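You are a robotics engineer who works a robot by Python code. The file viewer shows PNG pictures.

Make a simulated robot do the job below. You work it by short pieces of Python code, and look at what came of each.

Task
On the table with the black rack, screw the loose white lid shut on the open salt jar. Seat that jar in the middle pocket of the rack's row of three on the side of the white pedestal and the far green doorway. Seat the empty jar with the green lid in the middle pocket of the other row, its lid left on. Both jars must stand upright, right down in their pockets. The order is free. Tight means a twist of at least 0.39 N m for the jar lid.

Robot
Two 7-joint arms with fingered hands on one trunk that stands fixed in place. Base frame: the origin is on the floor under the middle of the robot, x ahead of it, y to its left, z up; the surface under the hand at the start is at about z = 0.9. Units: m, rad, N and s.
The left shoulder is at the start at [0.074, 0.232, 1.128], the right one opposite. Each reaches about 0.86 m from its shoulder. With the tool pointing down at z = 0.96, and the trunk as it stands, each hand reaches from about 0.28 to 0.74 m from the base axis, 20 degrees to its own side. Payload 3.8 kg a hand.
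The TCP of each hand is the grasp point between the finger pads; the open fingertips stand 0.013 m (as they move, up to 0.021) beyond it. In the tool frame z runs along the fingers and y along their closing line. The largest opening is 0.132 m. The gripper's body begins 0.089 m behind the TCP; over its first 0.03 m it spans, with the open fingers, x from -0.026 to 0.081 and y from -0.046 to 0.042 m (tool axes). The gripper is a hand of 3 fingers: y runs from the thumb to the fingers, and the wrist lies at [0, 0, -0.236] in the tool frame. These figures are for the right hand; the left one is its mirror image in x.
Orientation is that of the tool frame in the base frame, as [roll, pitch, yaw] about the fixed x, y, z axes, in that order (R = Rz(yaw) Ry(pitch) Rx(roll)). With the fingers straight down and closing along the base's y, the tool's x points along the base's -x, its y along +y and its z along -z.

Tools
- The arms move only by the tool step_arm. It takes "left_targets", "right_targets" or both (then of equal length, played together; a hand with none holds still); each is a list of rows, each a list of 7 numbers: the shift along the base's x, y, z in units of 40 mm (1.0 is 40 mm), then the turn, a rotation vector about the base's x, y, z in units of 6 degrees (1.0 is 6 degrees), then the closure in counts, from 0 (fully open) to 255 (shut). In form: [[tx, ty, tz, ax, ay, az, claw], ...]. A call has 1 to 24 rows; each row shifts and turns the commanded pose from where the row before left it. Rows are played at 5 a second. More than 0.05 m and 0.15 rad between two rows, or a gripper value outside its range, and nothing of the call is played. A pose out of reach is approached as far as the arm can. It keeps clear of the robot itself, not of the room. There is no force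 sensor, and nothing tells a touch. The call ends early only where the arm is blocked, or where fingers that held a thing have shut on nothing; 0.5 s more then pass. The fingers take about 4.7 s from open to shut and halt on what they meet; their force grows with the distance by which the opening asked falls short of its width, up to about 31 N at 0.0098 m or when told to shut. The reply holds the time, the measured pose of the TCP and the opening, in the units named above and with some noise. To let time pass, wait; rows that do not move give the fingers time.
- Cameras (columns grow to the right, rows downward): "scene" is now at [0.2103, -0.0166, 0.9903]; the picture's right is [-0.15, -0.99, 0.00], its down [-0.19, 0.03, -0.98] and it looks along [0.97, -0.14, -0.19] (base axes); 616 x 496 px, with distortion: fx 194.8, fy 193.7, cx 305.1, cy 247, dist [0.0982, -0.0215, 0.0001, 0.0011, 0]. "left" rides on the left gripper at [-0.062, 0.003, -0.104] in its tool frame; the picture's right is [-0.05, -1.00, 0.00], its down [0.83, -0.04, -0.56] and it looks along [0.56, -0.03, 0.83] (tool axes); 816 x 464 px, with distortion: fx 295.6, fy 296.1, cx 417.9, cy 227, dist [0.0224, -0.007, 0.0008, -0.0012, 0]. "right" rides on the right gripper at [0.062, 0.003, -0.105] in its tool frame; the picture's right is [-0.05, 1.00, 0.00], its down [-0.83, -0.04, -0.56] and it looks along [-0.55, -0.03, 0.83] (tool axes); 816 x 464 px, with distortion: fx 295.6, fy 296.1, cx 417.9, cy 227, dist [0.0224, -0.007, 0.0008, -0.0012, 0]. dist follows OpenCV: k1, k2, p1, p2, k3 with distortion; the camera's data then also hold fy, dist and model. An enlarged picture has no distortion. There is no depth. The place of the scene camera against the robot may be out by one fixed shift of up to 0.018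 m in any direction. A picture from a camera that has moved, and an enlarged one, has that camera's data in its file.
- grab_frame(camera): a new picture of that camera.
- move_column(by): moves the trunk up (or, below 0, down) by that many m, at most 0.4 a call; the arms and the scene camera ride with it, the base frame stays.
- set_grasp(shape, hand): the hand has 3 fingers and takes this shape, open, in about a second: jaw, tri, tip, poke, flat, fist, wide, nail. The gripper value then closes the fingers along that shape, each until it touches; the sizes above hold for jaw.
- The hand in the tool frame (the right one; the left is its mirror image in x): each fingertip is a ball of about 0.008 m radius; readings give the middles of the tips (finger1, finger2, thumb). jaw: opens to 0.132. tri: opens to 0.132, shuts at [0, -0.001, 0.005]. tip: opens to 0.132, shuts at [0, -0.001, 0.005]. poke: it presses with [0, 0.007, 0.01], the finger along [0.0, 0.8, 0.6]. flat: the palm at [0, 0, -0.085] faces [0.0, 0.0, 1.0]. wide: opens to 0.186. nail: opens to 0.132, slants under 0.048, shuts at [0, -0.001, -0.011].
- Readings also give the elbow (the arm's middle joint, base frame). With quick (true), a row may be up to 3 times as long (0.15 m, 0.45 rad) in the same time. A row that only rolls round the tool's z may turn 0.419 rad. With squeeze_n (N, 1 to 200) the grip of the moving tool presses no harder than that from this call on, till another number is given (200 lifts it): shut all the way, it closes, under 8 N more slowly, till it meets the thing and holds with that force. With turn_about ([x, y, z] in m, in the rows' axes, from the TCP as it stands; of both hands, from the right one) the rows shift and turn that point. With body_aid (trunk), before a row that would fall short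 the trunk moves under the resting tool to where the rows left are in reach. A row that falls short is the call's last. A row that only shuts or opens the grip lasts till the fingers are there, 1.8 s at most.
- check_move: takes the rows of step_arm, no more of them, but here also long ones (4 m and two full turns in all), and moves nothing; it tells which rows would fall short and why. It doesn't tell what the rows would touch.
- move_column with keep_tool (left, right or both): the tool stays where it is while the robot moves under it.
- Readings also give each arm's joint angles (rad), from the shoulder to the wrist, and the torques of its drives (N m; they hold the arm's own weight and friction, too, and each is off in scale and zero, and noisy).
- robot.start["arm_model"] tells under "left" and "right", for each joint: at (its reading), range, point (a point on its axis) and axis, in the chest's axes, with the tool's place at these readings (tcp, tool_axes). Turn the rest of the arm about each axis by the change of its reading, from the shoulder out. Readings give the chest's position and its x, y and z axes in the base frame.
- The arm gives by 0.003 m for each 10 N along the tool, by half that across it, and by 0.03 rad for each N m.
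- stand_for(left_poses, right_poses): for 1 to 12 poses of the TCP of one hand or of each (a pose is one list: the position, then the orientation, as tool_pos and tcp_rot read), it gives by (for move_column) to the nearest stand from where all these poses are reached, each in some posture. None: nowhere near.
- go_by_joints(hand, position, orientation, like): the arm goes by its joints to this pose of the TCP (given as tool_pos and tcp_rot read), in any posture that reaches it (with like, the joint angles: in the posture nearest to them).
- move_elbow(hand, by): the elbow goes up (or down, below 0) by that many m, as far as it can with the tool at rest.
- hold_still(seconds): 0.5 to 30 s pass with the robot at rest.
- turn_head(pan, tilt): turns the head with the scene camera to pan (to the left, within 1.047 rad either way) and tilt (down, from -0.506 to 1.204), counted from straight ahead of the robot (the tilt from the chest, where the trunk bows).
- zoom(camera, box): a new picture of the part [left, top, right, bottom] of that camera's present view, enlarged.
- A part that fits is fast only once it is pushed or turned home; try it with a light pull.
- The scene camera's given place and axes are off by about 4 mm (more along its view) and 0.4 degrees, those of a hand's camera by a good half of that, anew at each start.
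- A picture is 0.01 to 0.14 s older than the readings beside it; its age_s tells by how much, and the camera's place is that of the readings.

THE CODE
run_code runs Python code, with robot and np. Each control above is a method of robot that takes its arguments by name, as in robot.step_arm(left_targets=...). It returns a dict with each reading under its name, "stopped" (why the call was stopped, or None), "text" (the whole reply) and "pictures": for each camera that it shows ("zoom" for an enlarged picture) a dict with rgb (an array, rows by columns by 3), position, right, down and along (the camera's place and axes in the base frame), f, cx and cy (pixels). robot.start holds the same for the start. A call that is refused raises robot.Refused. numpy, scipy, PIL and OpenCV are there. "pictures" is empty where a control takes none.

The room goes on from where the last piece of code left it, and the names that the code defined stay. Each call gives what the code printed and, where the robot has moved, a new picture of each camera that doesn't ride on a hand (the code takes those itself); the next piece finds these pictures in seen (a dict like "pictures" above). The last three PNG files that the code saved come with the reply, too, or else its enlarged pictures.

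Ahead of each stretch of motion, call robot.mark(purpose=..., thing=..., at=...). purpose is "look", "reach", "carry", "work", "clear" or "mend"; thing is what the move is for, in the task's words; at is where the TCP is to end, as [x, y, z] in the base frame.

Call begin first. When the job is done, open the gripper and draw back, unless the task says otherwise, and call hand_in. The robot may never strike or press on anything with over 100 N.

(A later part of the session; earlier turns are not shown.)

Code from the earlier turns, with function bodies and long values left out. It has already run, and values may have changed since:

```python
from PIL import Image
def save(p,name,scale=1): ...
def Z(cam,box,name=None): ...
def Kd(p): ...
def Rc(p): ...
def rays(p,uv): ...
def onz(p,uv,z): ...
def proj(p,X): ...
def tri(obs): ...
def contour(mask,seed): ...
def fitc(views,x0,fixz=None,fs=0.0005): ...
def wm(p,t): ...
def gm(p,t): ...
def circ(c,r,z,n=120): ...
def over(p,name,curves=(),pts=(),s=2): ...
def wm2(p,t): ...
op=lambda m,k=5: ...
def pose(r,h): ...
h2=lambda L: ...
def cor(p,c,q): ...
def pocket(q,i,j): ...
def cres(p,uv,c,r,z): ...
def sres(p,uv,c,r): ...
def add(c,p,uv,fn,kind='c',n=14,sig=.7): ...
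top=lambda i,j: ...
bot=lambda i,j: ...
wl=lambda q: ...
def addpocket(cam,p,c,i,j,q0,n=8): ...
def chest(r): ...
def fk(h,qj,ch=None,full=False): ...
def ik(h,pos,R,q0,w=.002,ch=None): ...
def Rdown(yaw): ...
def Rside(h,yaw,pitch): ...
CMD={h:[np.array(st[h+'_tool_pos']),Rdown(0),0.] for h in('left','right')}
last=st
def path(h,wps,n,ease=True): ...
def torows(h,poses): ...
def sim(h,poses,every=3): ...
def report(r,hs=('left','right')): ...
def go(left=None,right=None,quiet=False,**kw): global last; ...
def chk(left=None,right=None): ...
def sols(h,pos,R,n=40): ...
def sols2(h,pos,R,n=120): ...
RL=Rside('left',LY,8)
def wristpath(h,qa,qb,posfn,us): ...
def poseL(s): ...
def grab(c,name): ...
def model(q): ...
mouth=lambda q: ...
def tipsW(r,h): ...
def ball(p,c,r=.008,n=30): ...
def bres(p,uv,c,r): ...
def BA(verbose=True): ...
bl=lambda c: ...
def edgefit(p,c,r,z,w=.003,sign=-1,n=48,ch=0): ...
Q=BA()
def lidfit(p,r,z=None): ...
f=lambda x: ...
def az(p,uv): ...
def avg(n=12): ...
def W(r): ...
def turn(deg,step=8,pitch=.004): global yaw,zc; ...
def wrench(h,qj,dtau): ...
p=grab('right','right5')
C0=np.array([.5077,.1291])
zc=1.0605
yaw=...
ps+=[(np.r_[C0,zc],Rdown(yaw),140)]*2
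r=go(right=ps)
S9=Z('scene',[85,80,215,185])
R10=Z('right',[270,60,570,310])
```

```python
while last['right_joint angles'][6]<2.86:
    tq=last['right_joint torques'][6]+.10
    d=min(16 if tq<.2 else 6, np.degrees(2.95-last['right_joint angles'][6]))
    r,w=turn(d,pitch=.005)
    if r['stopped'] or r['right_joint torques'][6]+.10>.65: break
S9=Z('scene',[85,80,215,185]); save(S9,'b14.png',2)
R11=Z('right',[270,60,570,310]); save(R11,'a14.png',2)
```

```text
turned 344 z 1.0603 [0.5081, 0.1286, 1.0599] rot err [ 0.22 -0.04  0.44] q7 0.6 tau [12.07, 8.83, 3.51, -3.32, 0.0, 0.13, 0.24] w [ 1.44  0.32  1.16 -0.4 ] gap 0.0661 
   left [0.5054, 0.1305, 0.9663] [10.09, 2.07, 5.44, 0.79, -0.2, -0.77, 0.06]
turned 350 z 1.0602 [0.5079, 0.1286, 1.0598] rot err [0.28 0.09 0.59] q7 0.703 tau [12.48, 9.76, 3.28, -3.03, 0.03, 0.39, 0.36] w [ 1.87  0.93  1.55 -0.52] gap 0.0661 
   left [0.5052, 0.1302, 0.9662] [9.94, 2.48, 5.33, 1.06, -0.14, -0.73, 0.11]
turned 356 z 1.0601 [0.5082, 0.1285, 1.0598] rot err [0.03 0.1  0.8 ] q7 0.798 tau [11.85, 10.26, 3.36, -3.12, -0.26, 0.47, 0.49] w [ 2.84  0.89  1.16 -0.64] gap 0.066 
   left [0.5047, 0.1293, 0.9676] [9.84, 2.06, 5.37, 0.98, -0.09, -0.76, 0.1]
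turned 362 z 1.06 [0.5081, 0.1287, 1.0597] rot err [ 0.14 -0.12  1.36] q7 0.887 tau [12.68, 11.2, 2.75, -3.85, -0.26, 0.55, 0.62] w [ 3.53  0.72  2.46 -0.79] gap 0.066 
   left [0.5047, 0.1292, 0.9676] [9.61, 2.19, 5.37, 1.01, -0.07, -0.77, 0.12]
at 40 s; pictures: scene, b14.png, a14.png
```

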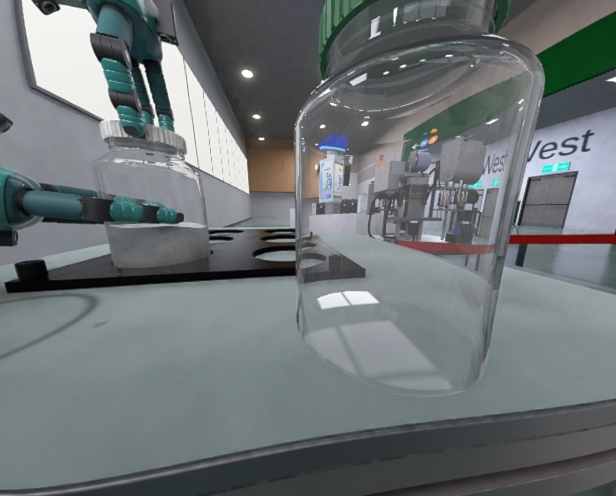

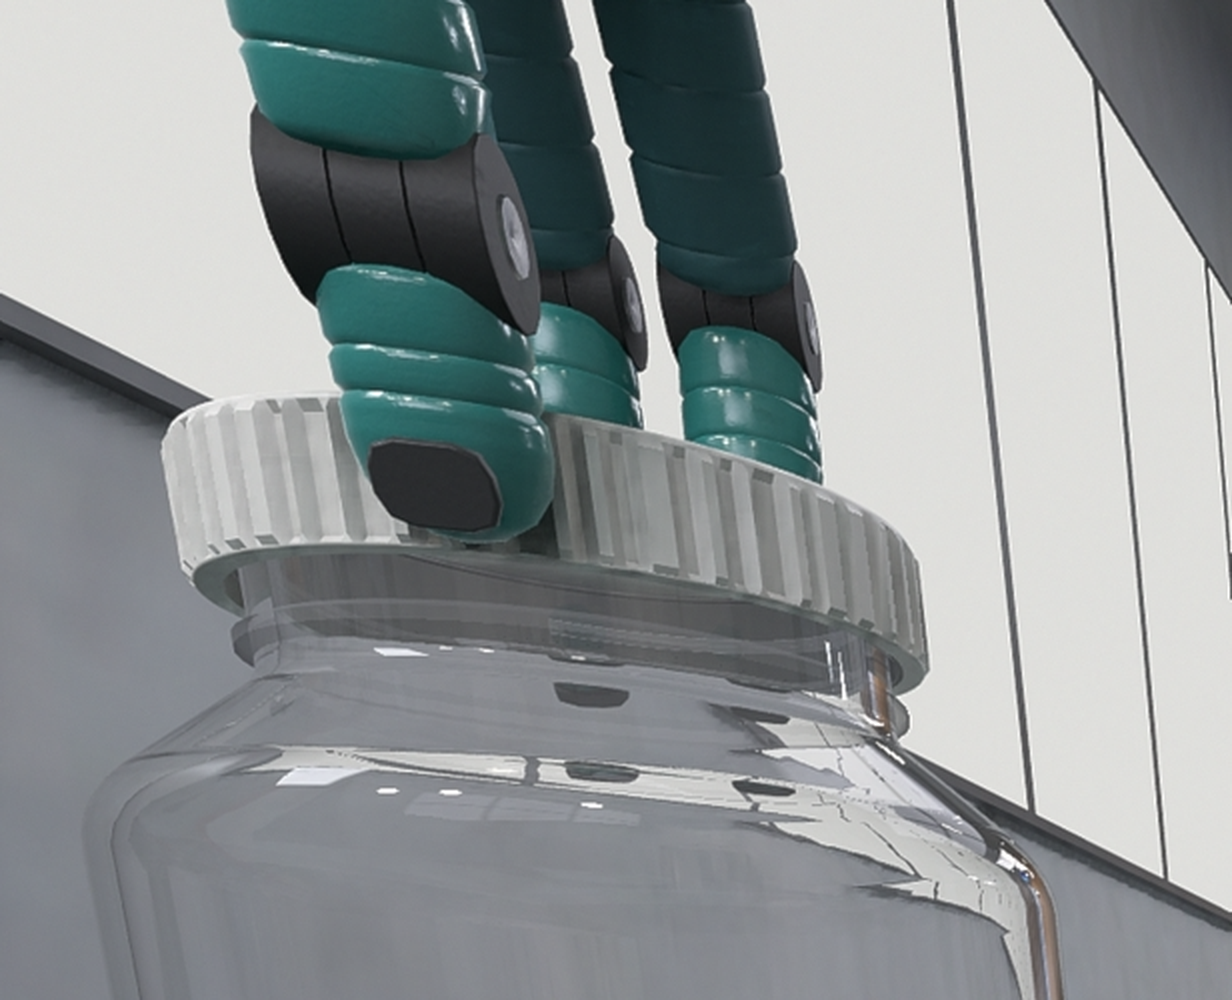

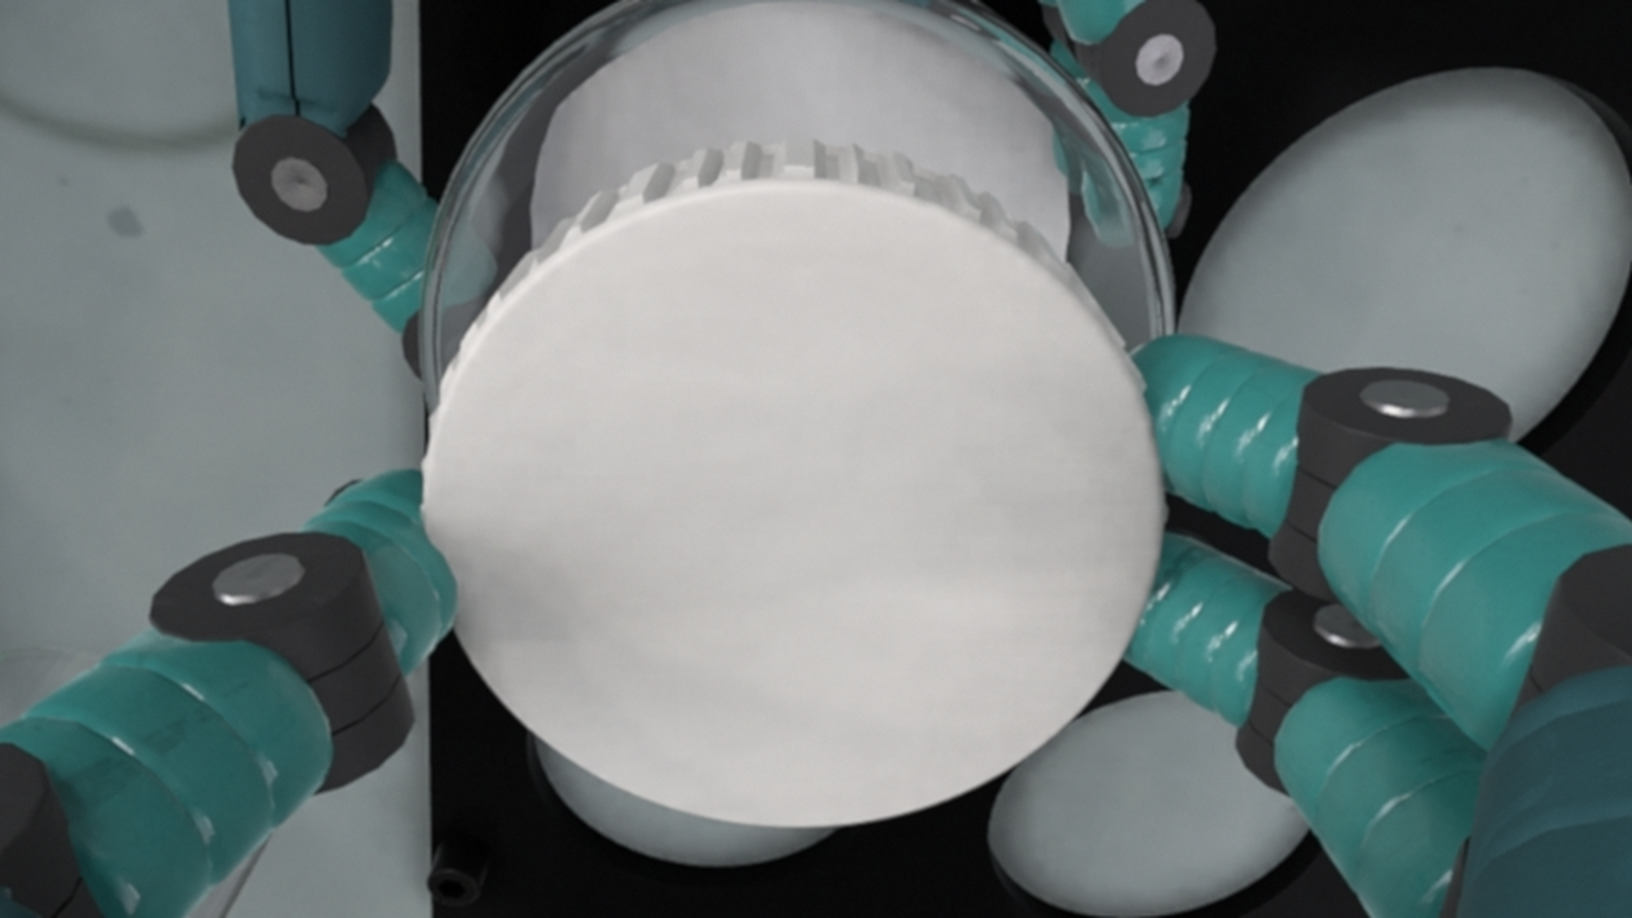

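```python
GJ=np.array([Q['gx'],Q['gy']]); PG=pocket(Q,0,1); PS=pocket(Q,0,0)
import copy
def gpose(xy,head,pitch,z=.993):
    R=Rside('right',head,pitch); return np.r_[xy,z]-.0045*R[:,2],R
for pitch,h1,h2_ in((50,95,35),(40,95,30)):
    keep=copy.deepcopy(CMD)
    g,Rg=gpose(GJ,h1,pitch); g2,Rg2=gpose(PG,h2_,pitch)
    a=path('right',[(.2,np.r_[C0,1.105],Rdown(yaw),60),(.8,g+[.004,0,.105],Rside('right',h1,pitch+6),0),(1,g+[0,-.005,.05],Rg,0)],16)
    CMD['right']=list(a[-1]); b=path('right',[(1,g,Rg,0)],4)
    CMD['right']=list(b[-1]); c=path('right',[(.2,g+[.005,.003,.045],Rg,0),(.9,g2+[0,0,.045],Rg2,0),(1,g2,Rg2,0)],20)
    CMD.update(keep); print(pitch); sim('right',a+b+c,2)
    chk(right=(a+b+c)[1::2])
```

```text
50
right max step 0.05484892562697169 0.09701537313585662
1 [0.508 0.129 1.083] [ 2.46  0.25 -1.45  0.78  2.02 -1.74  0.87] 0.0 el [ 0.35 -0.12  1.26] wr [0.51 0.13 1.32]
3 [0.508 0.129 1.105] [ 2.5   0.22 -1.44  0.69  2.03 -1.79  0.83] 0.0 el [ 0.34 -0.11  1.26] wr [0.51 0.13 1.34]
5 [0.484 0.1   1.105] [ 2.43  0.5  -1.38  1.14  2.08 -1.63  1.04] 0.0 el [ 0.36 -0.19  1.27] wr [0.49 0.07 1.34]
7 [0.42  0.024 1.104] [ 2.35  0.91 -1.29  1.72  2.14 -1.44  1.24] 0.0 el [ 0.35 -0.33  1.27] wr [ 0.43 -0.04  1.33]
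9 [ 0.355 -0.053  1.103] [ 2.25  1.3  -1.18  2.12  2.26 -1.3   1.27] 0.0 el [ 0.29 -0.44  1.25] wr [ 0.37 -0.16  1.32]
11 [ 0.327 -0.087  1.101] [ 2.16  1.54 -1.13  2.27  2.37 -1.17  1.18] 0.0 el [ 0.23 -0.49  1.23] wr [ 0.34 -0.22  1.3 ]
13 [ 0.324 -0.091  1.074] [ 2.07  1.61 -1.15  2.35  2.35 -1.06  1.1 ] 0.0 el [ 0.22 -0.51  1.22] wr [ 0.34 -0.23  1.26]
15 [ 0.323 -0.091  1.046] [ 1.99  1.64 -1.18  2.4   2.32 -0.96  1.04] 0.0 el [ 0.21 -0.51  1.21] wr [ 0.34 -0.24  1.23]
17 [ 0.323 -0.089  1.021] [ 1.94  1.63 -1.22  2.43  2.25 -0.9   1.04] 0.0 el [ 0.22 -0.51  1.2 ] wr [ 0.34 -0.24  1.2 ]
19 [ 0.323 -0.086  0.996] [ 1.9   1.61 -1.26  2.45  2.17 -0.85  1.05] 0.0 el [ 0.22 -0.51  1.2 ] wr [ 0.34 -0.24  1.18]
21 [ 0.324 -0.086  1.013] [ 1.93  1.62 -1.23  2.43  2.22 -0.88  1.05] 0.0 el [ 0.22 -0.51  1.2 ] wr [ 0.34 -0.24  1.19]
23 [ 0.326 -0.085  1.036] [ 1.98  1.61 -1.2   2.4   2.28 -0.93  1.06] 0.0 el [ 0.22 -0.51  1.21] wr [ 0.34 -0.24  1.22]
25 [ 0.334 -0.079  1.041] [ 2.01  1.6  -1.21  2.4   2.23 -0.91  1.17] 0.0 el [ 0.22 -0.51  1.21] wr [ 0.34 -0.23  1.22]
27 [ 0.38  -0.05   1.041] [ 2.07  1.47 -1.27  2.34  2.01 -0.86  1.49] 0.0 el [ 0.26 -0.48  1.22] wr [ 0.35 -0.2   1.22]
29 [0.458 0.001 1.041] [ 2.14  1.22 -1.36  2.12  1.78 -0.85  1.78] 0.0 el [ 0.32 -0.43  1.22] wr [ 0.4  -0.14  1.22]
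31 [0.545 0.057 1.041] [ 2.19  0.96 -1.43  1.8   1.65 -0.87  1.95] 0.0 el [ 0.36 -0.35  1.22] wr [ 0.46 -0.07  1.22]
33 [0.613 0.101 1.041] [ 2.23  0.73 -1.48  1.48  1.6  -0.9   2.06] 0.0 el [ 0.38 -0.28  1.22] wr [ 0.51 -0.01  1.22]
35 [0.646 0.122 1.041] [ 2.27  0.59 -1.52  1.29  1.55 -0.93  2.2 ] 0.0 el [ 0.38 -0.23  1.22] wr [0.53 0.03 1.22]
37 [0.649 0.124 1.029] [ 2.27  0.57 -1.55  1.29  1.5  -0.93  2.3 ] 0.0 el [ 0.38 -0.23  1.22] wr [0.52 0.04 1.21]
39 [0.649 0.124 0.996] [ 2.23  0.56 -1.58  1.32  1.44 -0.88  2.35] 0.0 el [ 0.39 -0.23  1.21] wr [0.52 0.04 1.18]
every row is in reach
right fingertips at the last pose, as now bent (base frame): [[0.683, 0.098, 1.0], [0.668, 0.087, 0.985], [0.627, 0.161, 0.993]]
40
right max step 0.05492725368551116 0.10509998756384466
1 [0.508 0.129 1.083] [ 2.46  0.25 -1.45  0.78  2.02 -1.74  0.87] 0.0 el [ 0.35 -0.12  1.26] wr [0.51 0.13 1.32]
3 [0.508 0.129 1.105] [ 2.5   0.22 -1.44  0.69  2.03 -1.79  0.83] 0.0 el [ 0.34 -0.11  1.26] wr [0.51 0.13 1.34]
5 [0.484 0.1   1.105] [ 2.42  0.53 -1.36  1.17  2.09 -1.6   1.04] 0.0 el [ 0.36 -0.2   1.27] wr [0.49 0.06 1.34]
7 [0.42  0.024 1.104] [ 2.3   0.96 -1.26  1.76  2.15 -1.38  1.22] 0.0 el [ 0.35 -0.34  1.26] wr [ 0.43 -0.06  1.32]
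9 [ 0.355 -0.054  1.103] [ 2.16  1.38 -1.13  2.16  2.29 -1.18  1.2 ] 0.0 el [ 0.28 -0.46  1.23] wr [ 0.37 -0.18  1.3 ]
11 [ 0.327 -0.087  1.101] [ 2.02  1.65 -1.08  2.31  2.46 -1.02  1.01] 0.0 el [ 0.21 -0.51  1.22] wr [ 0.34 -0.25  1.27]
13 [ 0.324 -0.091  1.073] [ 1.92  1.71 -1.12  2.37  2.48 -0.91  0.89] 0.0 el [ 0.19 -0.52  1.21] wr [ 0.34 -0.27  1.23]
15 [ 0.323 -0.092  1.046] [ 1.84  1.74 -1.16  2.41  2.47 -0.82  0.79] 0.0 el [ 0.18 -0.53  1.2 ] wr [ 0.34 -0.27  1.2 ]
17 [ 0.323 -0.09   1.021] [ 1.79  1.72 -1.2   2.44  2.41 -0.76  0.78] 0.0 el [ 0.19 -0.53  1.19] wr [ 0.34 -0.27  1.17]
19 [ 0.323 -0.087  0.996] [ 1.75  1.69 -1.24  2.45  2.34 -0.7   0.77] 0.0 el [ 0.2  -0.53  1.19] wr [ 0.34 -0.27  1.15]
21 [ 0.324 -0.087  1.013] [ 1.78  1.7  -1.21  2.44  2.38 -0.74  0.78] 0.0 el [ 0.19 -0.53  1.19] wr [ 0.34 -0.27  1.16]
23 [ 0.326 -0.085  1.035] [ 1.83  1.7  -1.18  2.42  2.43 -0.78  0.81] 0.0 el [ 0.19 -0.53  1.2 ] wr [ 0.34 -0.27  1.19]
25 [ 0.334 -0.08   1.041] [ 1.86  1.7  -1.18  2.43  2.35 -0.74  0.95] 0.0 el [ 0.19 -0.52  1.2 ] wr [ 0.34 -0.26  1.19]
27 [ 0.38  -0.05   1.041] [ 1.96  1.57 -1.27  2.4   2.01 -0.64  1.4 ] 0.0 el [ 0.23 -0.51  1.2 ] wr [ 0.35 -0.23  1.19]
29 [0.458 0.    1.041] [ 2.05  1.31 -1.35  2.23  1.6  -0.65  1.9 ] 0.0 el [ 0.3  -0.45  1.21] wr [ 0.39 -0.17  1.19]
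31 [0.544 0.056 1.041] [ 2.1   1.03 -1.4   1.95  1.36 -0.74  2.21] 0.0 el [ 0.35 -0.38  1.2 ] wr [ 0.44 -0.09  1.19]
33 [0.612 0.1   1.041] [ 2.14  0.79 -1.43  1.67  1.24 -0.82  2.39] 0.0 el [ 0.38 -0.31  1.2 ] wr [ 0.48 -0.03  1.19]
35 [0.645 0.122 1.041] [ 2.18  0.65 -1.45  1.5   1.15 -0.91  2.55] 0.0 el [ 0.39 -0.26  1.2 ] wr [0.5  0.02 1.19]
37 [0.649 0.124 1.028] [ 2.18  0.61 -1.47  1.48  1.09 -0.94  2.65] 0.0 el [ 0.39 -0.25  1.2 ] wr [0.49 0.03 1.18]
39 [0.649 0.124 0.996] [ 2.13  0.6  -1.49  1.5   1.01 -0.92  2.7 ] 0.0 el [ 0.39 -0.25  1.18] wr [0.49 0.03 1.15]
every row is in reach
right fingertips at the last pose, as now bent (base frame): [[0.679, 0.094, 1.002], [0.666, 0.087, 0.984], [0.63, 0.163, 0.993]]
at 40 s; pictures: scene
```

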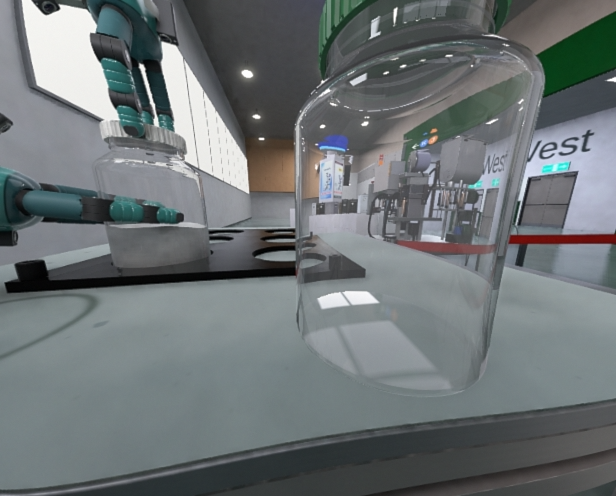

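```python
for pitch,h1,h2_ in((15,90,25),(15,80,35),(20,100,35)):
    keep=copy.deepcopy(CMD)
    g,Rg=gpose(GJ,h1,pitch,.985); g2,Rg2=gpose(PG,h2_,pitch,.985)
    a=path('right',[(.15,np.r_[C0,1.105],Rdown(yaw),60),(.8,g+[.004,0,.115],Rside('right',h1,pitch+10),0),(1,g+[0,-.005,.05],Rg,0)],20)
    CMD['right']=list(a[-1]); b=path('right',[(1,g,Rg,0)],4)
    CMD['right']=list(b[-1]); c=path('right',[(.2,g+[.005,.003,.045],Rg,0),(.9,g2+[0,0,.045],Rg2,0),(1,g2,Rg2,0)],20)
    CMD.update(keep); print(pitch); sim('right',a+b+c,3)
    chk(right=(a+b+c)[1::2])
```

```text
15
right max step 0.0521427835360399 0.11488900821738093
2 [0.508 0.129 1.096] [ 2.48  0.24 -1.45  0.72  2.03 -1.77  0.85] 0.0 el [ 0.34 -0.11  1.26] wr [0.51 0.13 1.33]
5 [0.497 0.116 1.105] [ 2.43  0.46 -1.37  1.05  2.07 -1.61  0.99] 0.0 el [ 0.36 -0.18  1.27] wr [0.5  0.08 1.34]
8 [0.436 0.043 1.104] [ 2.25  0.95 -1.23  1.74  2.13 -1.27  1.22] 0.0 el [ 0.35 -0.35  1.25] wr [ 0.44 -0.07  1.31]
11 [ 0.361 -0.047  1.103] [ 1.98  1.5  -1.06  2.24  2.34 -0.93  1.11] 0.0 el [ 0.25 -0.49  1.21] wr [ 0.37 -0.22  1.26]
14 [ 0.327 -0.088  1.101] [ 1.71  1.87 -1.05  2.43  2.85 -0.66  0.51] 0.0 el [ 0.14 -0.54  1.21] wr [ 0.33 -0.3   1.2 ]
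17 [ 0.323 -0.092  1.06 ] [ 0.66  1.76 -0.17  2.43  2.86 -0.6   0.32] 0.0 el [ 0.14 -0.55  1.15] wr [ 0.32 -0.32  1.13]
20 [ 0.323 -0.092  1.026] [ 0.59  1.66 -0.24  2.43  2.8  -0.57  0.23] 0.0 el [ 0.14 -0.56  1.12] wr [ 0.32 -0.32  1.09]
23 [ 0.323 -0.088  0.986] [ 0.61  1.58 -0.38  2.42  2.68 -0.55  0.2 ] 0.0 el [ 0.15 -0.55  1.09] wr [ 0.32 -0.32  1.05]
26 [ 0.324 -0.087  1.015] [ 0.64  1.62 -0.32  2.43  2.74 -0.55  0.25] 0.0 el [ 0.15 -0.55  1.11] wr [ 0.32 -0.32  1.08]
29 [ 0.334 -0.081  1.031] [ 0.68  1.67 -0.32  2.47  2.75 -0.44  0.32] 0.0 el [ 0.15 -0.55  1.12] wr [ 0.32 -0.31  1.09]
32 [ 0.416 -0.027  1.031] [ 1.02  1.31 -0.54  2.47  1.21 -0.46  1.85] 0.0001 el [ 0.23 -0.52  1.04] wr [ 0.33 -0.24  1.09]
35 [0.543 0.056 1.031] [ 1.25  0.75 -0.65  2.16  0.61 -0.91  2.18] 0.0 el [ 0.33 -0.38  0.96] wr [ 0.4  -0.12  1.09]
38 [0.632 0.114 1.031] [ 1.41  0.42 -0.71  1.8   0.23 -1.07  2.34] 0.0 el [ 0.36 -0.27  0.96] wr [ 0.44 -0.01  1.09]
41 [0.648 0.124 1.019] [ 1.42  0.31 -0.75  1.7   0.04 -1.17  2.44] 0.0 el [ 0.36 -0.23  0.95] wr [0.44 0.03 1.08]
43 [0.648 0.124 0.986] [ 1.37  0.31 -0.78  1.69 -0.02 -1.11  2.47] 0.0 el [ 0.35 -0.23  0.94] wr [0.44 0.03 1.05]
every row is in reach
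right fingertips at the last pose, as now bent (base frame): [[0.673, 0.09, 0.997], [0.667, 0.088, 0.973], [0.633, 0.165, 0.985]]
15
right max step 0.05221944852938675 0.11881525396666703
2 [0.508 0.129 1.096] [ 2.48  0.24 -1.45  0.72  2.03 -1.77  0.85] 0.0 el [ 0.34 -0.11  1.26] wr [0.51 0.13 1.33]
5 [0.497 0.116 1.105] [ 2.43  0.47 -1.38  1.07  2.07 -1.6   1.03] 0.0 el [ 0.36 -0.18  1.27] wr [0.5  0.07 1.34]
8 [0.436 0.043 1.104] [ 2.28  0.98 -1.25  1.8   2.08 -1.23  1.32] 0.0 el [ 0.35 -0.35  1.25] wr [ 0.43 -0.07  1.31]
11 [ 0.36  -0.047  1.103] [ 2.05  1.55 -1.11  2.33  2.22 -0.84  1.3 ] 0.0 el [ 0.24 -0.5   1.22] wr [ 0.34 -0.22  1.26]
14 [ 0.326 -0.088  1.101] [ 1.11  1.99 -0.41  2.51  2.86 -0.49  0.63] 0.0018 el [ 0.11 -0.54  1.23] wr [ 0.29 -0.3   1.2 ]
17 [ 0.322 -0.092  1.06 ] [-0.04  1.82  0.51  2.51  2.86 -0.39  0.37] 0.0012 el [ 0.11 -0.55  1.17] wr [ 0.28 -0.31  1.13]
20 [ 0.322 -0.092  1.026] [ 0.29  1.73  0.03  2.51  2.86 -0.38  0.2 ] 0.0066 el [ 0.12 -0.56  1.14] wr [ 0.29 -0.32  1.09]
23 [ 0.322 -0.088  0.986] [ 0.33  1.31 -0.02  2.51  2.08 -0.58  0.79] 0.0044 el [ 0.11 -0.55  1.  ] wr [ 0.29 -0.31  1.05]
26 [ 0.323 -0.087  1.015] [ 0.38  1.44  0.    2.51  2.25 -0.52  0.75] 0.0071 el [ 0.12 -0.56  1.05] wr [ 0.29 -0.32  1.07]
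29 [ 0.333 -0.081  1.031] [ 0.47  1.45 -0.01  2.51  2.17 -0.5   0.91] 0.0119 el [ 0.13 -0.55  1.05] wr [ 0.3  -0.31  1.09]
32 [ 0.416 -0.028  1.031] [ 0.8   0.8  -0.14  2.5   1.17 -1.02  1.68] 0.0 el [ 0.22 -0.44  0.89] wr [ 0.32 -0.23  1.09]
35 [0.543 0.055 1.031] [ 1.1   0.49 -0.39  2.13  0.7  -1.08  1.81] 0.0 el [ 0.3  -0.32  0.89] wr [ 0.4  -0.13  1.09]
38 [0.633 0.114 1.031] [ 1.27  0.27 -0.46  1.77  0.37 -1.04  1.91] 0.0 el [ 0.33 -0.24  0.91] wr [ 0.46 -0.04  1.09]
41 [0.648 0.124 1.019] [ 1.27  0.2  -0.48  1.71  0.19 -1.05  1.99] 0.0 el [ 0.33 -0.21  0.91] wr [ 0.46 -0.01  1.08]
43 [0.648 0.124 0.986] [ 1.21  0.19 -0.5   1.69  0.16 -0.98  2.  ] 0.0 el [ 0.32 -0.22  0.89] wr [ 0.46 -0.01  1.05]
right hand would fall short: row 10, 11, 12, 13, 14, 15, 16, 17, 18 (row 10: joint 4, 5 at its end (1 is at the shoulder); short by 0.025 m and 0.052 rad; another posture of the arm reaches the last pose; with body_aid the robot looks for a place from which the rows are in reach)
right fingertips at the last pose, as now bent (base frame): [[0.678, 0.094, 0.997], [0.673, 0.091, 0.973], [0.627, 0.161, 0.985]]
20
right max step 0.052054601677364504 0.10509998756384456
2 [0.508 0.129 1.096] [ 2.48  0.24 -1.45  0.72  2.03 -1.77  0.85] 0.0 el [ 0.34 -0.11  1.26] wr [0.51 0.13 1.33]
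5 [0.497 0.116 1.105] [ 2.43  0.44 -1.37  1.01  2.08 -1.64  0.96] 0.0 el [ 0.36 -0.17  1.27] wr [0.5  0.08 1.34]
8 [0.436 0.043 1.104] [ 2.26  0.91 -1.23  1.67  2.16 -1.35  1.13] 0.0 el [ 0.36 -0.33  1.25] wr [ 0.46 -0.06  1.32]
11 [ 0.361 -0.047  1.103] [ 1.99  1.41 -1.05  2.14  2.38 -1.08  1.  ] 0.0 el [ 0.27 -0.48  1.21] wr [ 0.39 -0.21  1.27]
14 [ 0.327 -0.088  1.101] [ 1.7   1.72 -0.97  2.29  2.75 -0.89  0.57] 0.0 el [ 0.19 -0.53  1.19] wr [ 0.36 -0.29  1.22]
17 [ 0.324 -0.092  1.061] [ 1.41  1.74 -0.89  2.33  2.86 -0.79  0.28] 0.0 el [ 0.17 -0.54  1.17] wr [ 0.36 -0.31  1.15]
20 [ 0.324 -0.092  1.027] [ 1.18  1.69 -0.79  2.33  2.84 -0.75  0.17] 0.0 el [ 0.18 -0.54  1.15] wr [ 0.36 -0.31  1.11]
23 [ 0.324 -0.088  0.987] [ 1.12  1.63 -0.85  2.33  2.77 -0.71  0.12] 0.0 el [ 0.19 -0.54  1.13] wr [ 0.36 -0.31  1.07]
26 [ 0.325 -0.087  1.015] [ 1.17  1.66 -0.81  2.33  2.81 -0.73  0.18] 0.0 el [ 0.18 -0.54  1.14] wr [ 0.36 -0.31  1.1 ]
29 [ 0.335 -0.081  1.032] [ 1.21  1.69 -0.8   2.36  2.81 -0.65  0.26] 0.0 el [ 0.18 -0.54  1.15] wr [ 0.36 -0.3   1.11]
32 [ 0.417 -0.027  1.032] [ 1.7   1.53 -1.29  2.35  2.29 -0.22  0.87] 0.0001 el [ 0.24 -0.51  1.16] wr [ 0.37 -0.24  1.11]
35 [0.544 0.056 1.032] [ 1.6   1.04 -1.03  2.06  0.95 -0.55  2.19] 0.0 el [ 0.34 -0.42  1.08] wr [ 0.43 -0.14  1.11]
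38 [0.633 0.114 1.032] [ 1.65  0.69 -1.    1.75  0.59 -0.82  2.43] 0.0 el [ 0.38 -0.32  1.05] wr [ 0.47 -0.04  1.11]
41 [0.648 0.124 1.019] [ 1.65  0.58 -1.    1.7   0.41 -0.97  2.57] 0.0 el [ 0.39 -0.29  1.04] wr [ 0.47 -0.    1.1 ]
43 [0.648 0.124 0.987] [ 1.59  0.56 -1.02  1.69  0.33 -0.93  2.59] 0.0 el [ 0.38 -0.29  1.02] wr [ 0.47 -0.    1.07]
every row is in reach
right fingertips at the last pose, as now bent (base frame): [[0.679, 0.095, 0.996], [0.672, 0.09, 0.974], [0.627, 0.161, 0.985]]
at 40 s; pictures: scene
```

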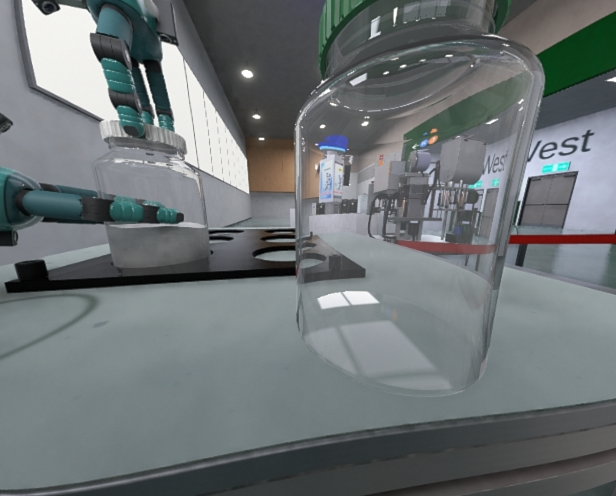

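```python
gG,RG=gpose(GJ,95,58,.998)
robot.mark(purpose='clear',thing='white lid on the salt jar',at=[float(v) for v in gG+[0,0,.095]])
keep=copy.deepcopy(CMD)
first=(np.r_[C0,zc],Rdown(yaw),95); CMD['right']=list(first)
a=path('right',[(.25,np.r_[C0-[.003,.003],1.103],Rdown(yaw),60),(.6,np.r_[(C0+GJ)/2,1.115],Rside('right',98,74),15),(1,gG+[0,0,.095],RG,0)],15)
CMD.update(keep); ps=[first]+a
t=robot.check_move(right_targets=torows('right',ps))['text']; print(t)
if t.startswith('every'):
    r=go(right=ps); report(r,['left'])
    p=grab('right','right6'); over(cor(p,'right',Q),'a15.png',model(Q))
    S10=Z('scene',[80,110,240,280]); over(cor(S10,'scene',Q),'b15.png',model(Q))
    p=grab('left','left6'); over(cor(p,'left',Q),'c15.png',model(Q))
```

```text
every row is in reach
right fingertips at the last pose, as now bent (base frame): [[0.363, -0.07, 1.099], [0.365, -0.09, 1.086], [0.28, -0.088, 1.093]]
t 44.8 stopped None chest [0.0313, -0.0007, 1.1063]
right [ 0.3225 -0.0853  1.0969] err mm [-0.5  0.7  0.1] rot err deg [-0.13 -0.19 -0.17] gap 0.1313 
  tips [[0.0117, 0.0738, 0.0055], [-0.012, 0.0736, 0.0058], [-0.0002, -0.0742, 0.004]] 
  q [2.147, 1.513, -1.084, 2.285, 2.334, -1.206, 1.237] tau [6.13, 1.07, 3.98, -4.32, 0.27, 0.39, -0.14] el [0.2422, -0.4868, 1.2304]
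t 44.8 stopped None chest [0.0313, -0.0007, 1.1063]
left [0.5051 0.1306 0.9667] err mm [-0.6  0.9  0.2] rot err deg [-0.2  -0.1  -0.07] gap 0.0945 
  tips [[-0.0117, 0.057, 0.0053], [0.0123, 0.0574, 0.0045], [0.0004, -0.0539, 0.0053]] 
  q [1.97, 1.58, -2.084, 2.227, -1.555, -0.511, -1.723] tau [9.47, 2.92, 5.61, 0.36, 0.13, -0.92, -0.02] el [0.2314, 0.5139, 1.1789]
at 45 s; pictures: scene, a15.png, b15.png, c15.png
```

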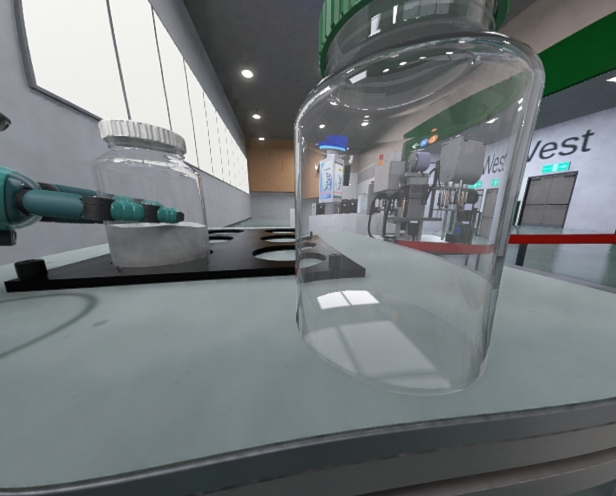

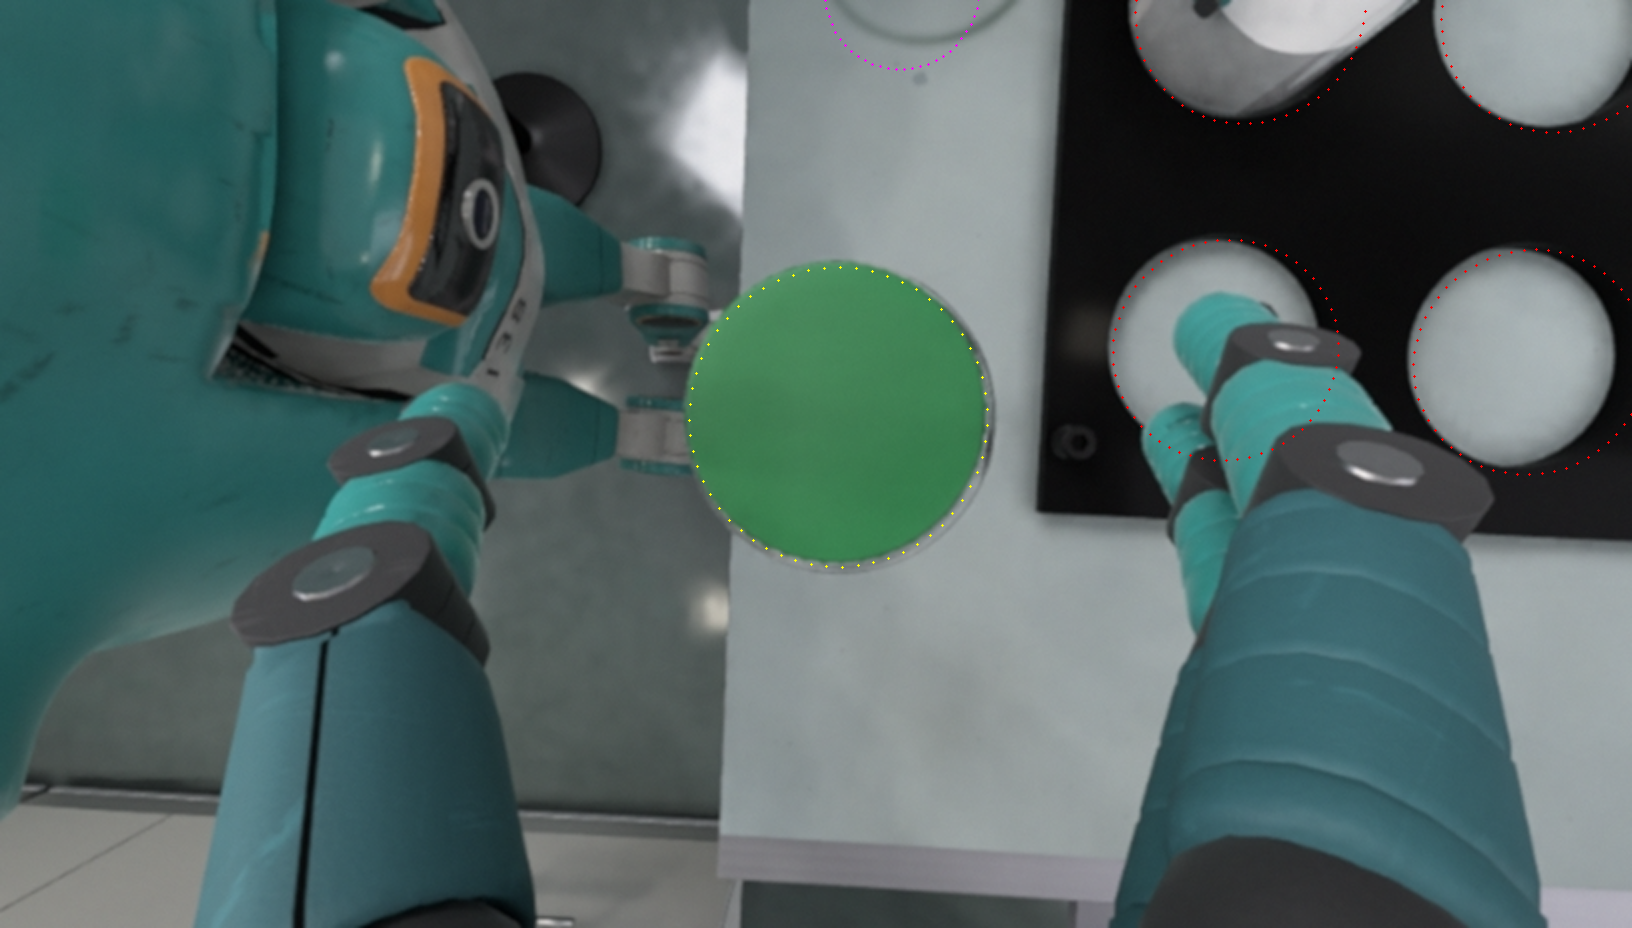

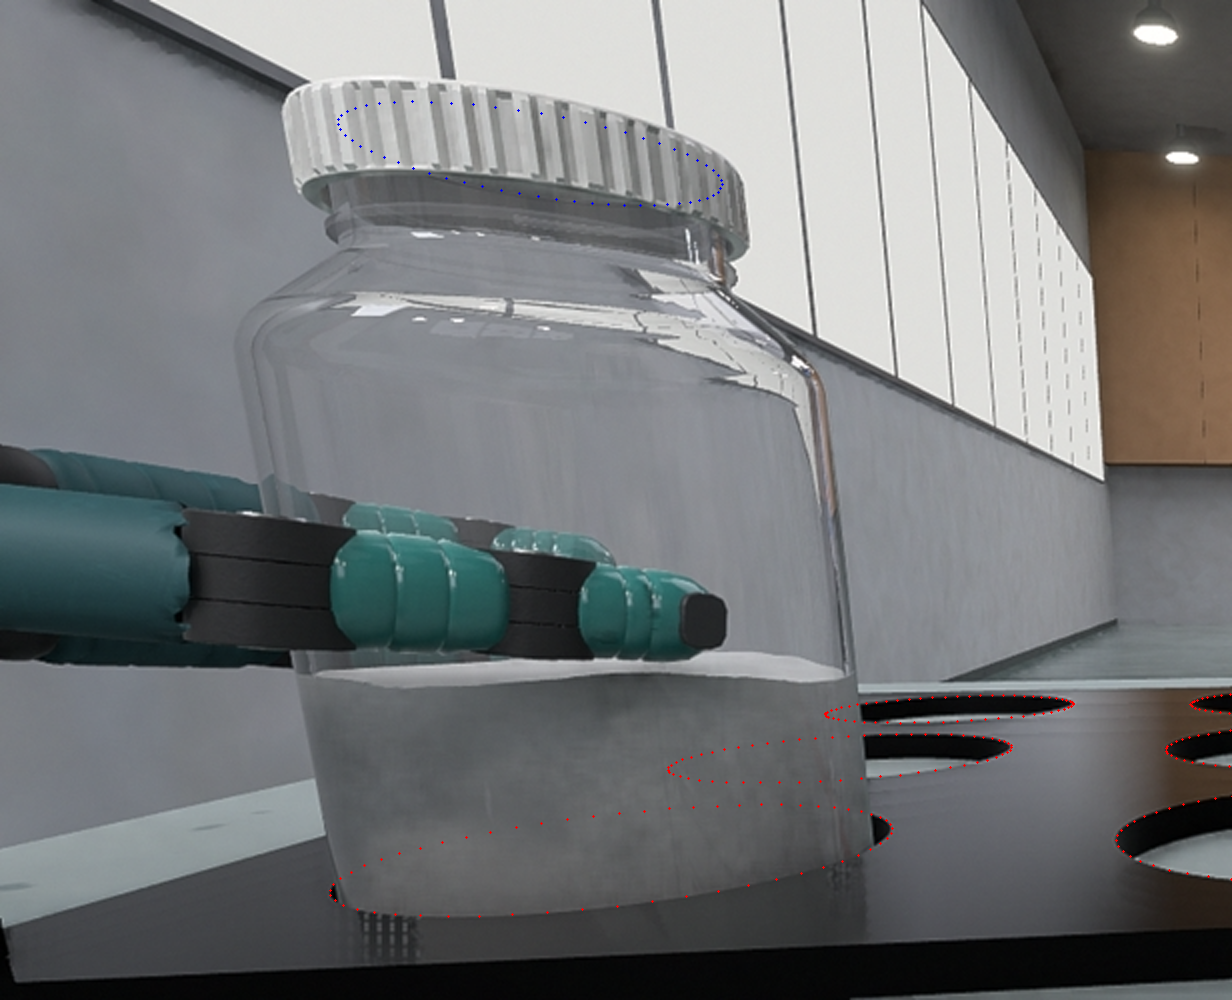

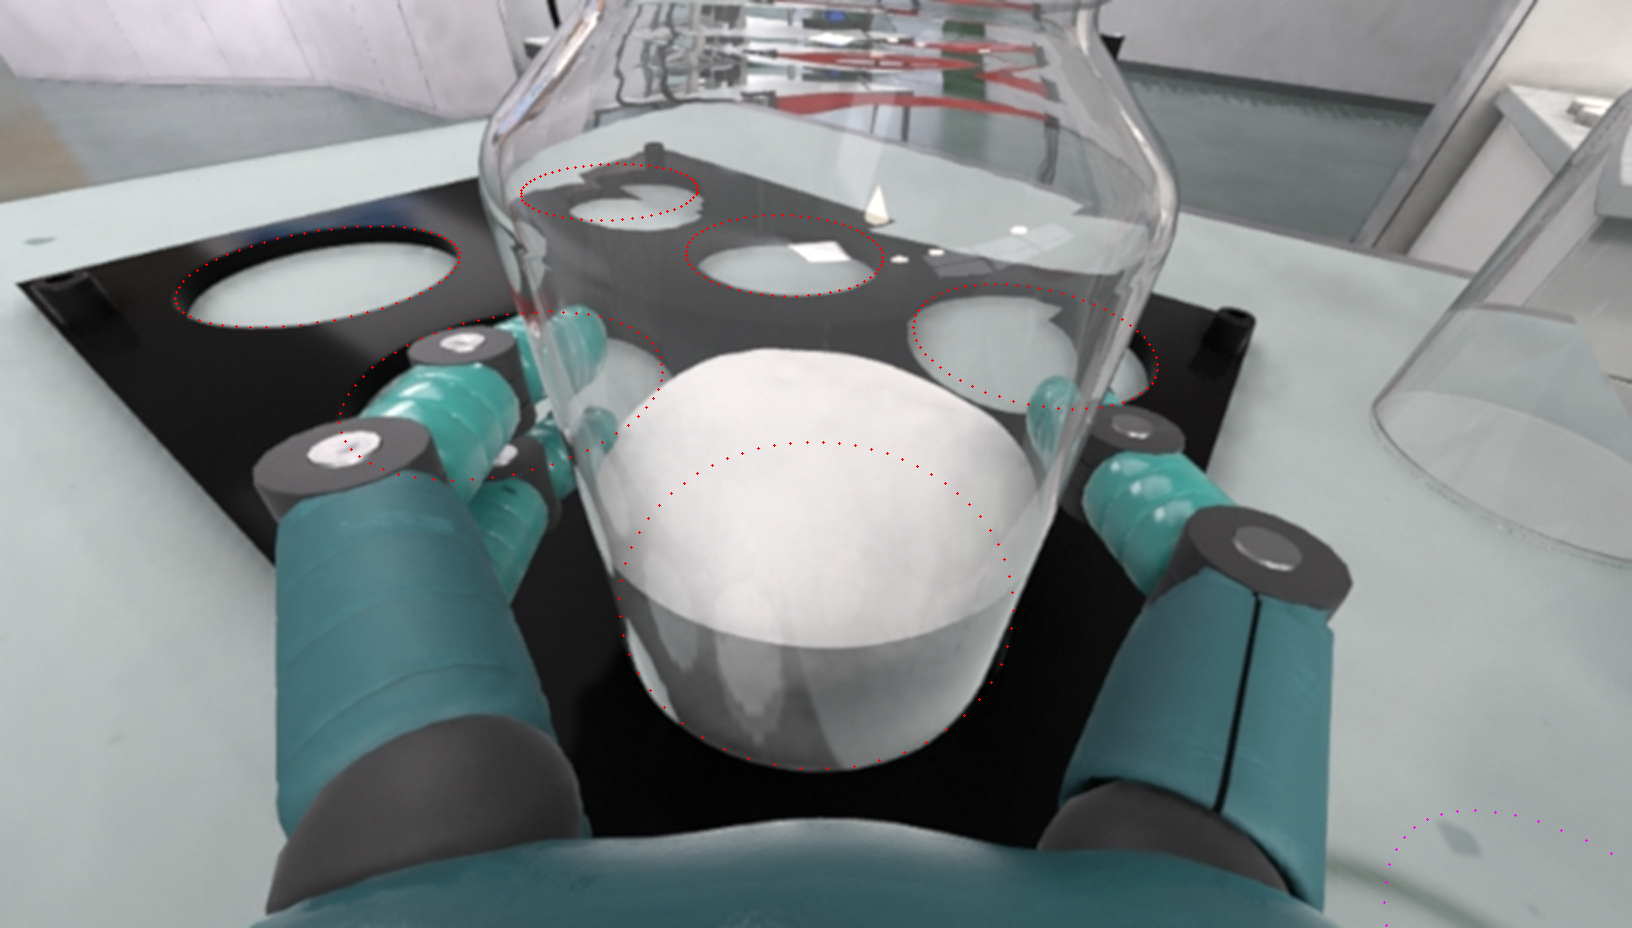

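```python
p0=CMD['left'][0].copy(); tauL0=np.array(last['left_joint torques'])
pT=p0+np.r_[PS-pocket(Q,-1,1),0]+[0,-.0022,0]
ps=path('left',[(.2,p0+[.001,-.0025,.024],RL,90),(.52,(p0+pT)/2+[0,0,.036],RL,90),(.88,pT+[-.003,.003,.026],RL,90),(1,pT+[0,0,.018],RL,90)],17)
sim('left',ps)
t=robot.check_move(left_targets=torows('left',ps))['text']; print(t)
```

```text
left max step 0.032754464244433755 1.3187065203240806e-16
2 [0.506 0.129 0.983] [ 2.01  1.61 -2.07  2.24 -1.54 -0.47 -1.71] 0.0 el [0.22 0.51 1.19] wr [0.37 0.32 1.02]
5 [0.522 0.109 0.997] [ 2.05  1.55 -2.04  2.22 -1.42 -0.44 -1.76] 0.0 el [0.24 0.5  1.19] wr [0.39 0.3  1.03]
8 [0.581 0.042 1.002] [ 2.1   1.27 -2.    2.03 -1.17 -0.45 -1.86] 0.0 el [0.31 0.45 1.2 ] wr [0.45 0.23 1.04]
11 [ 0.632 -0.016  0.997] [ 2.09  1.04 -1.96  1.8  -1.1  -0.44 -1.83] 0.0 el [0.35 0.39 1.18] wr [0.5  0.18 1.03]
14 [ 0.648 -0.035  0.99 ] [ 2.07  0.97 -1.94  1.7  -1.11 -0.43 -1.8 ] 0.0 el [0.37 0.37 1.17] wr [0.51 0.16 1.02]
16 [ 0.65  -0.036  0.984] [ 2.05  0.96 -1.94  1.69 -1.12 -0.43 -1.8 ] 0.0 el [0.37 0.37 1.17] wr [0.52 0.16 1.02]
every row is in reach
left fingertips at the last pose, as now bent (base frame): [[0.7, -0.008, 0.996], [0.698, -0.005, 0.972], [0.608, -0.07, 0.984]]
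at 45 s; pictures: scene
```

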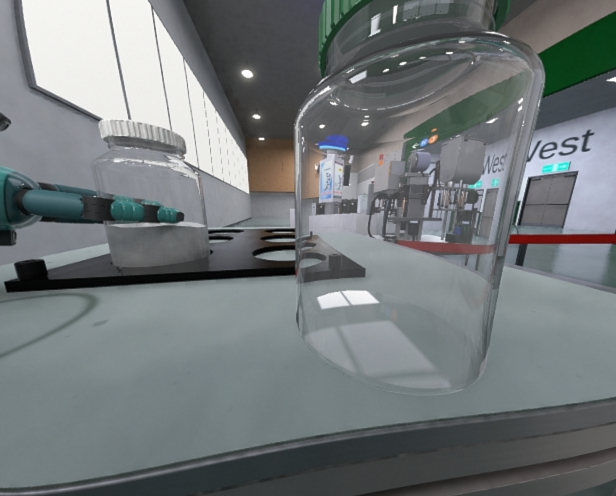

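```python
RP0=Z('right',[660,100,816,260]); SP0=Z('scene',[240,200,330,275])
robot.mark(purpose='carry',thing='salt jar',at=[float(v) for v in pT])
r=go(left=ps); report(r,['right'])
RP1=Z('right',[660,100,816,260]); SP1=Z('scene',[240,200,330,275])
Image.fromarray(np.vstack([RP0['rgb'],RP1['rgb']])).resize((1224,1377),Image.LANCZOS).save('a16.png')
over(cor(SP1,'scene',Q),'b16.png',model(Q)+[circ(PS,Q['sR'],.93)])
p=grab('left','left7'); over(cor(p,'left',Q),'c16.png',model(Q))
```

```text
t 49.1 stopped None chest [0.0323, -0.0021, 1.1073]
left [ 0.6487 -0.0342  0.9861] err mm [-0.8  1.9  1.6] rot err deg [-0.17 -0.04  0.05] gap 0.0945 
  tips [[-0.0117, 0.057, 0.0053], [0.0123, 0.0574, 0.0045], [0.0004, -0.0539, 0.0053]] 
  q [2.042, 0.96, -1.918, 1.695, -1.121, -0.426, -1.813] tau [21.55, 6.67, 11.27, -2.22, -0.18, -2.97, 0.0] el [0.3669, 0.3697, 1.1696]
t 49.1 stopped None chest [0.0323, -0.0021, 1.1073]
right [ 0.3237 -0.0855  1.0961] err mm [ 0.7  0.5 -0.7] rot err deg [-0.15  0.02  0.07] gap 0.1313 
  tips [[0.0117, 0.0738, 0.0055], [-0.012, 0.0736, 0.0058], [-0.0002, -0.0742, 0.004]] 
  q [2.154, 1.511, -1.1, 2.283, 2.334, -1.203, 1.232] tau [6.28, 1.53, 3.83, -3.72, 0.21, 0.47, -0.14] el [0.2419, -0.4863, 1.235]
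at 49 s; pictures: scene, a16.png, b16.png, c16.png
```

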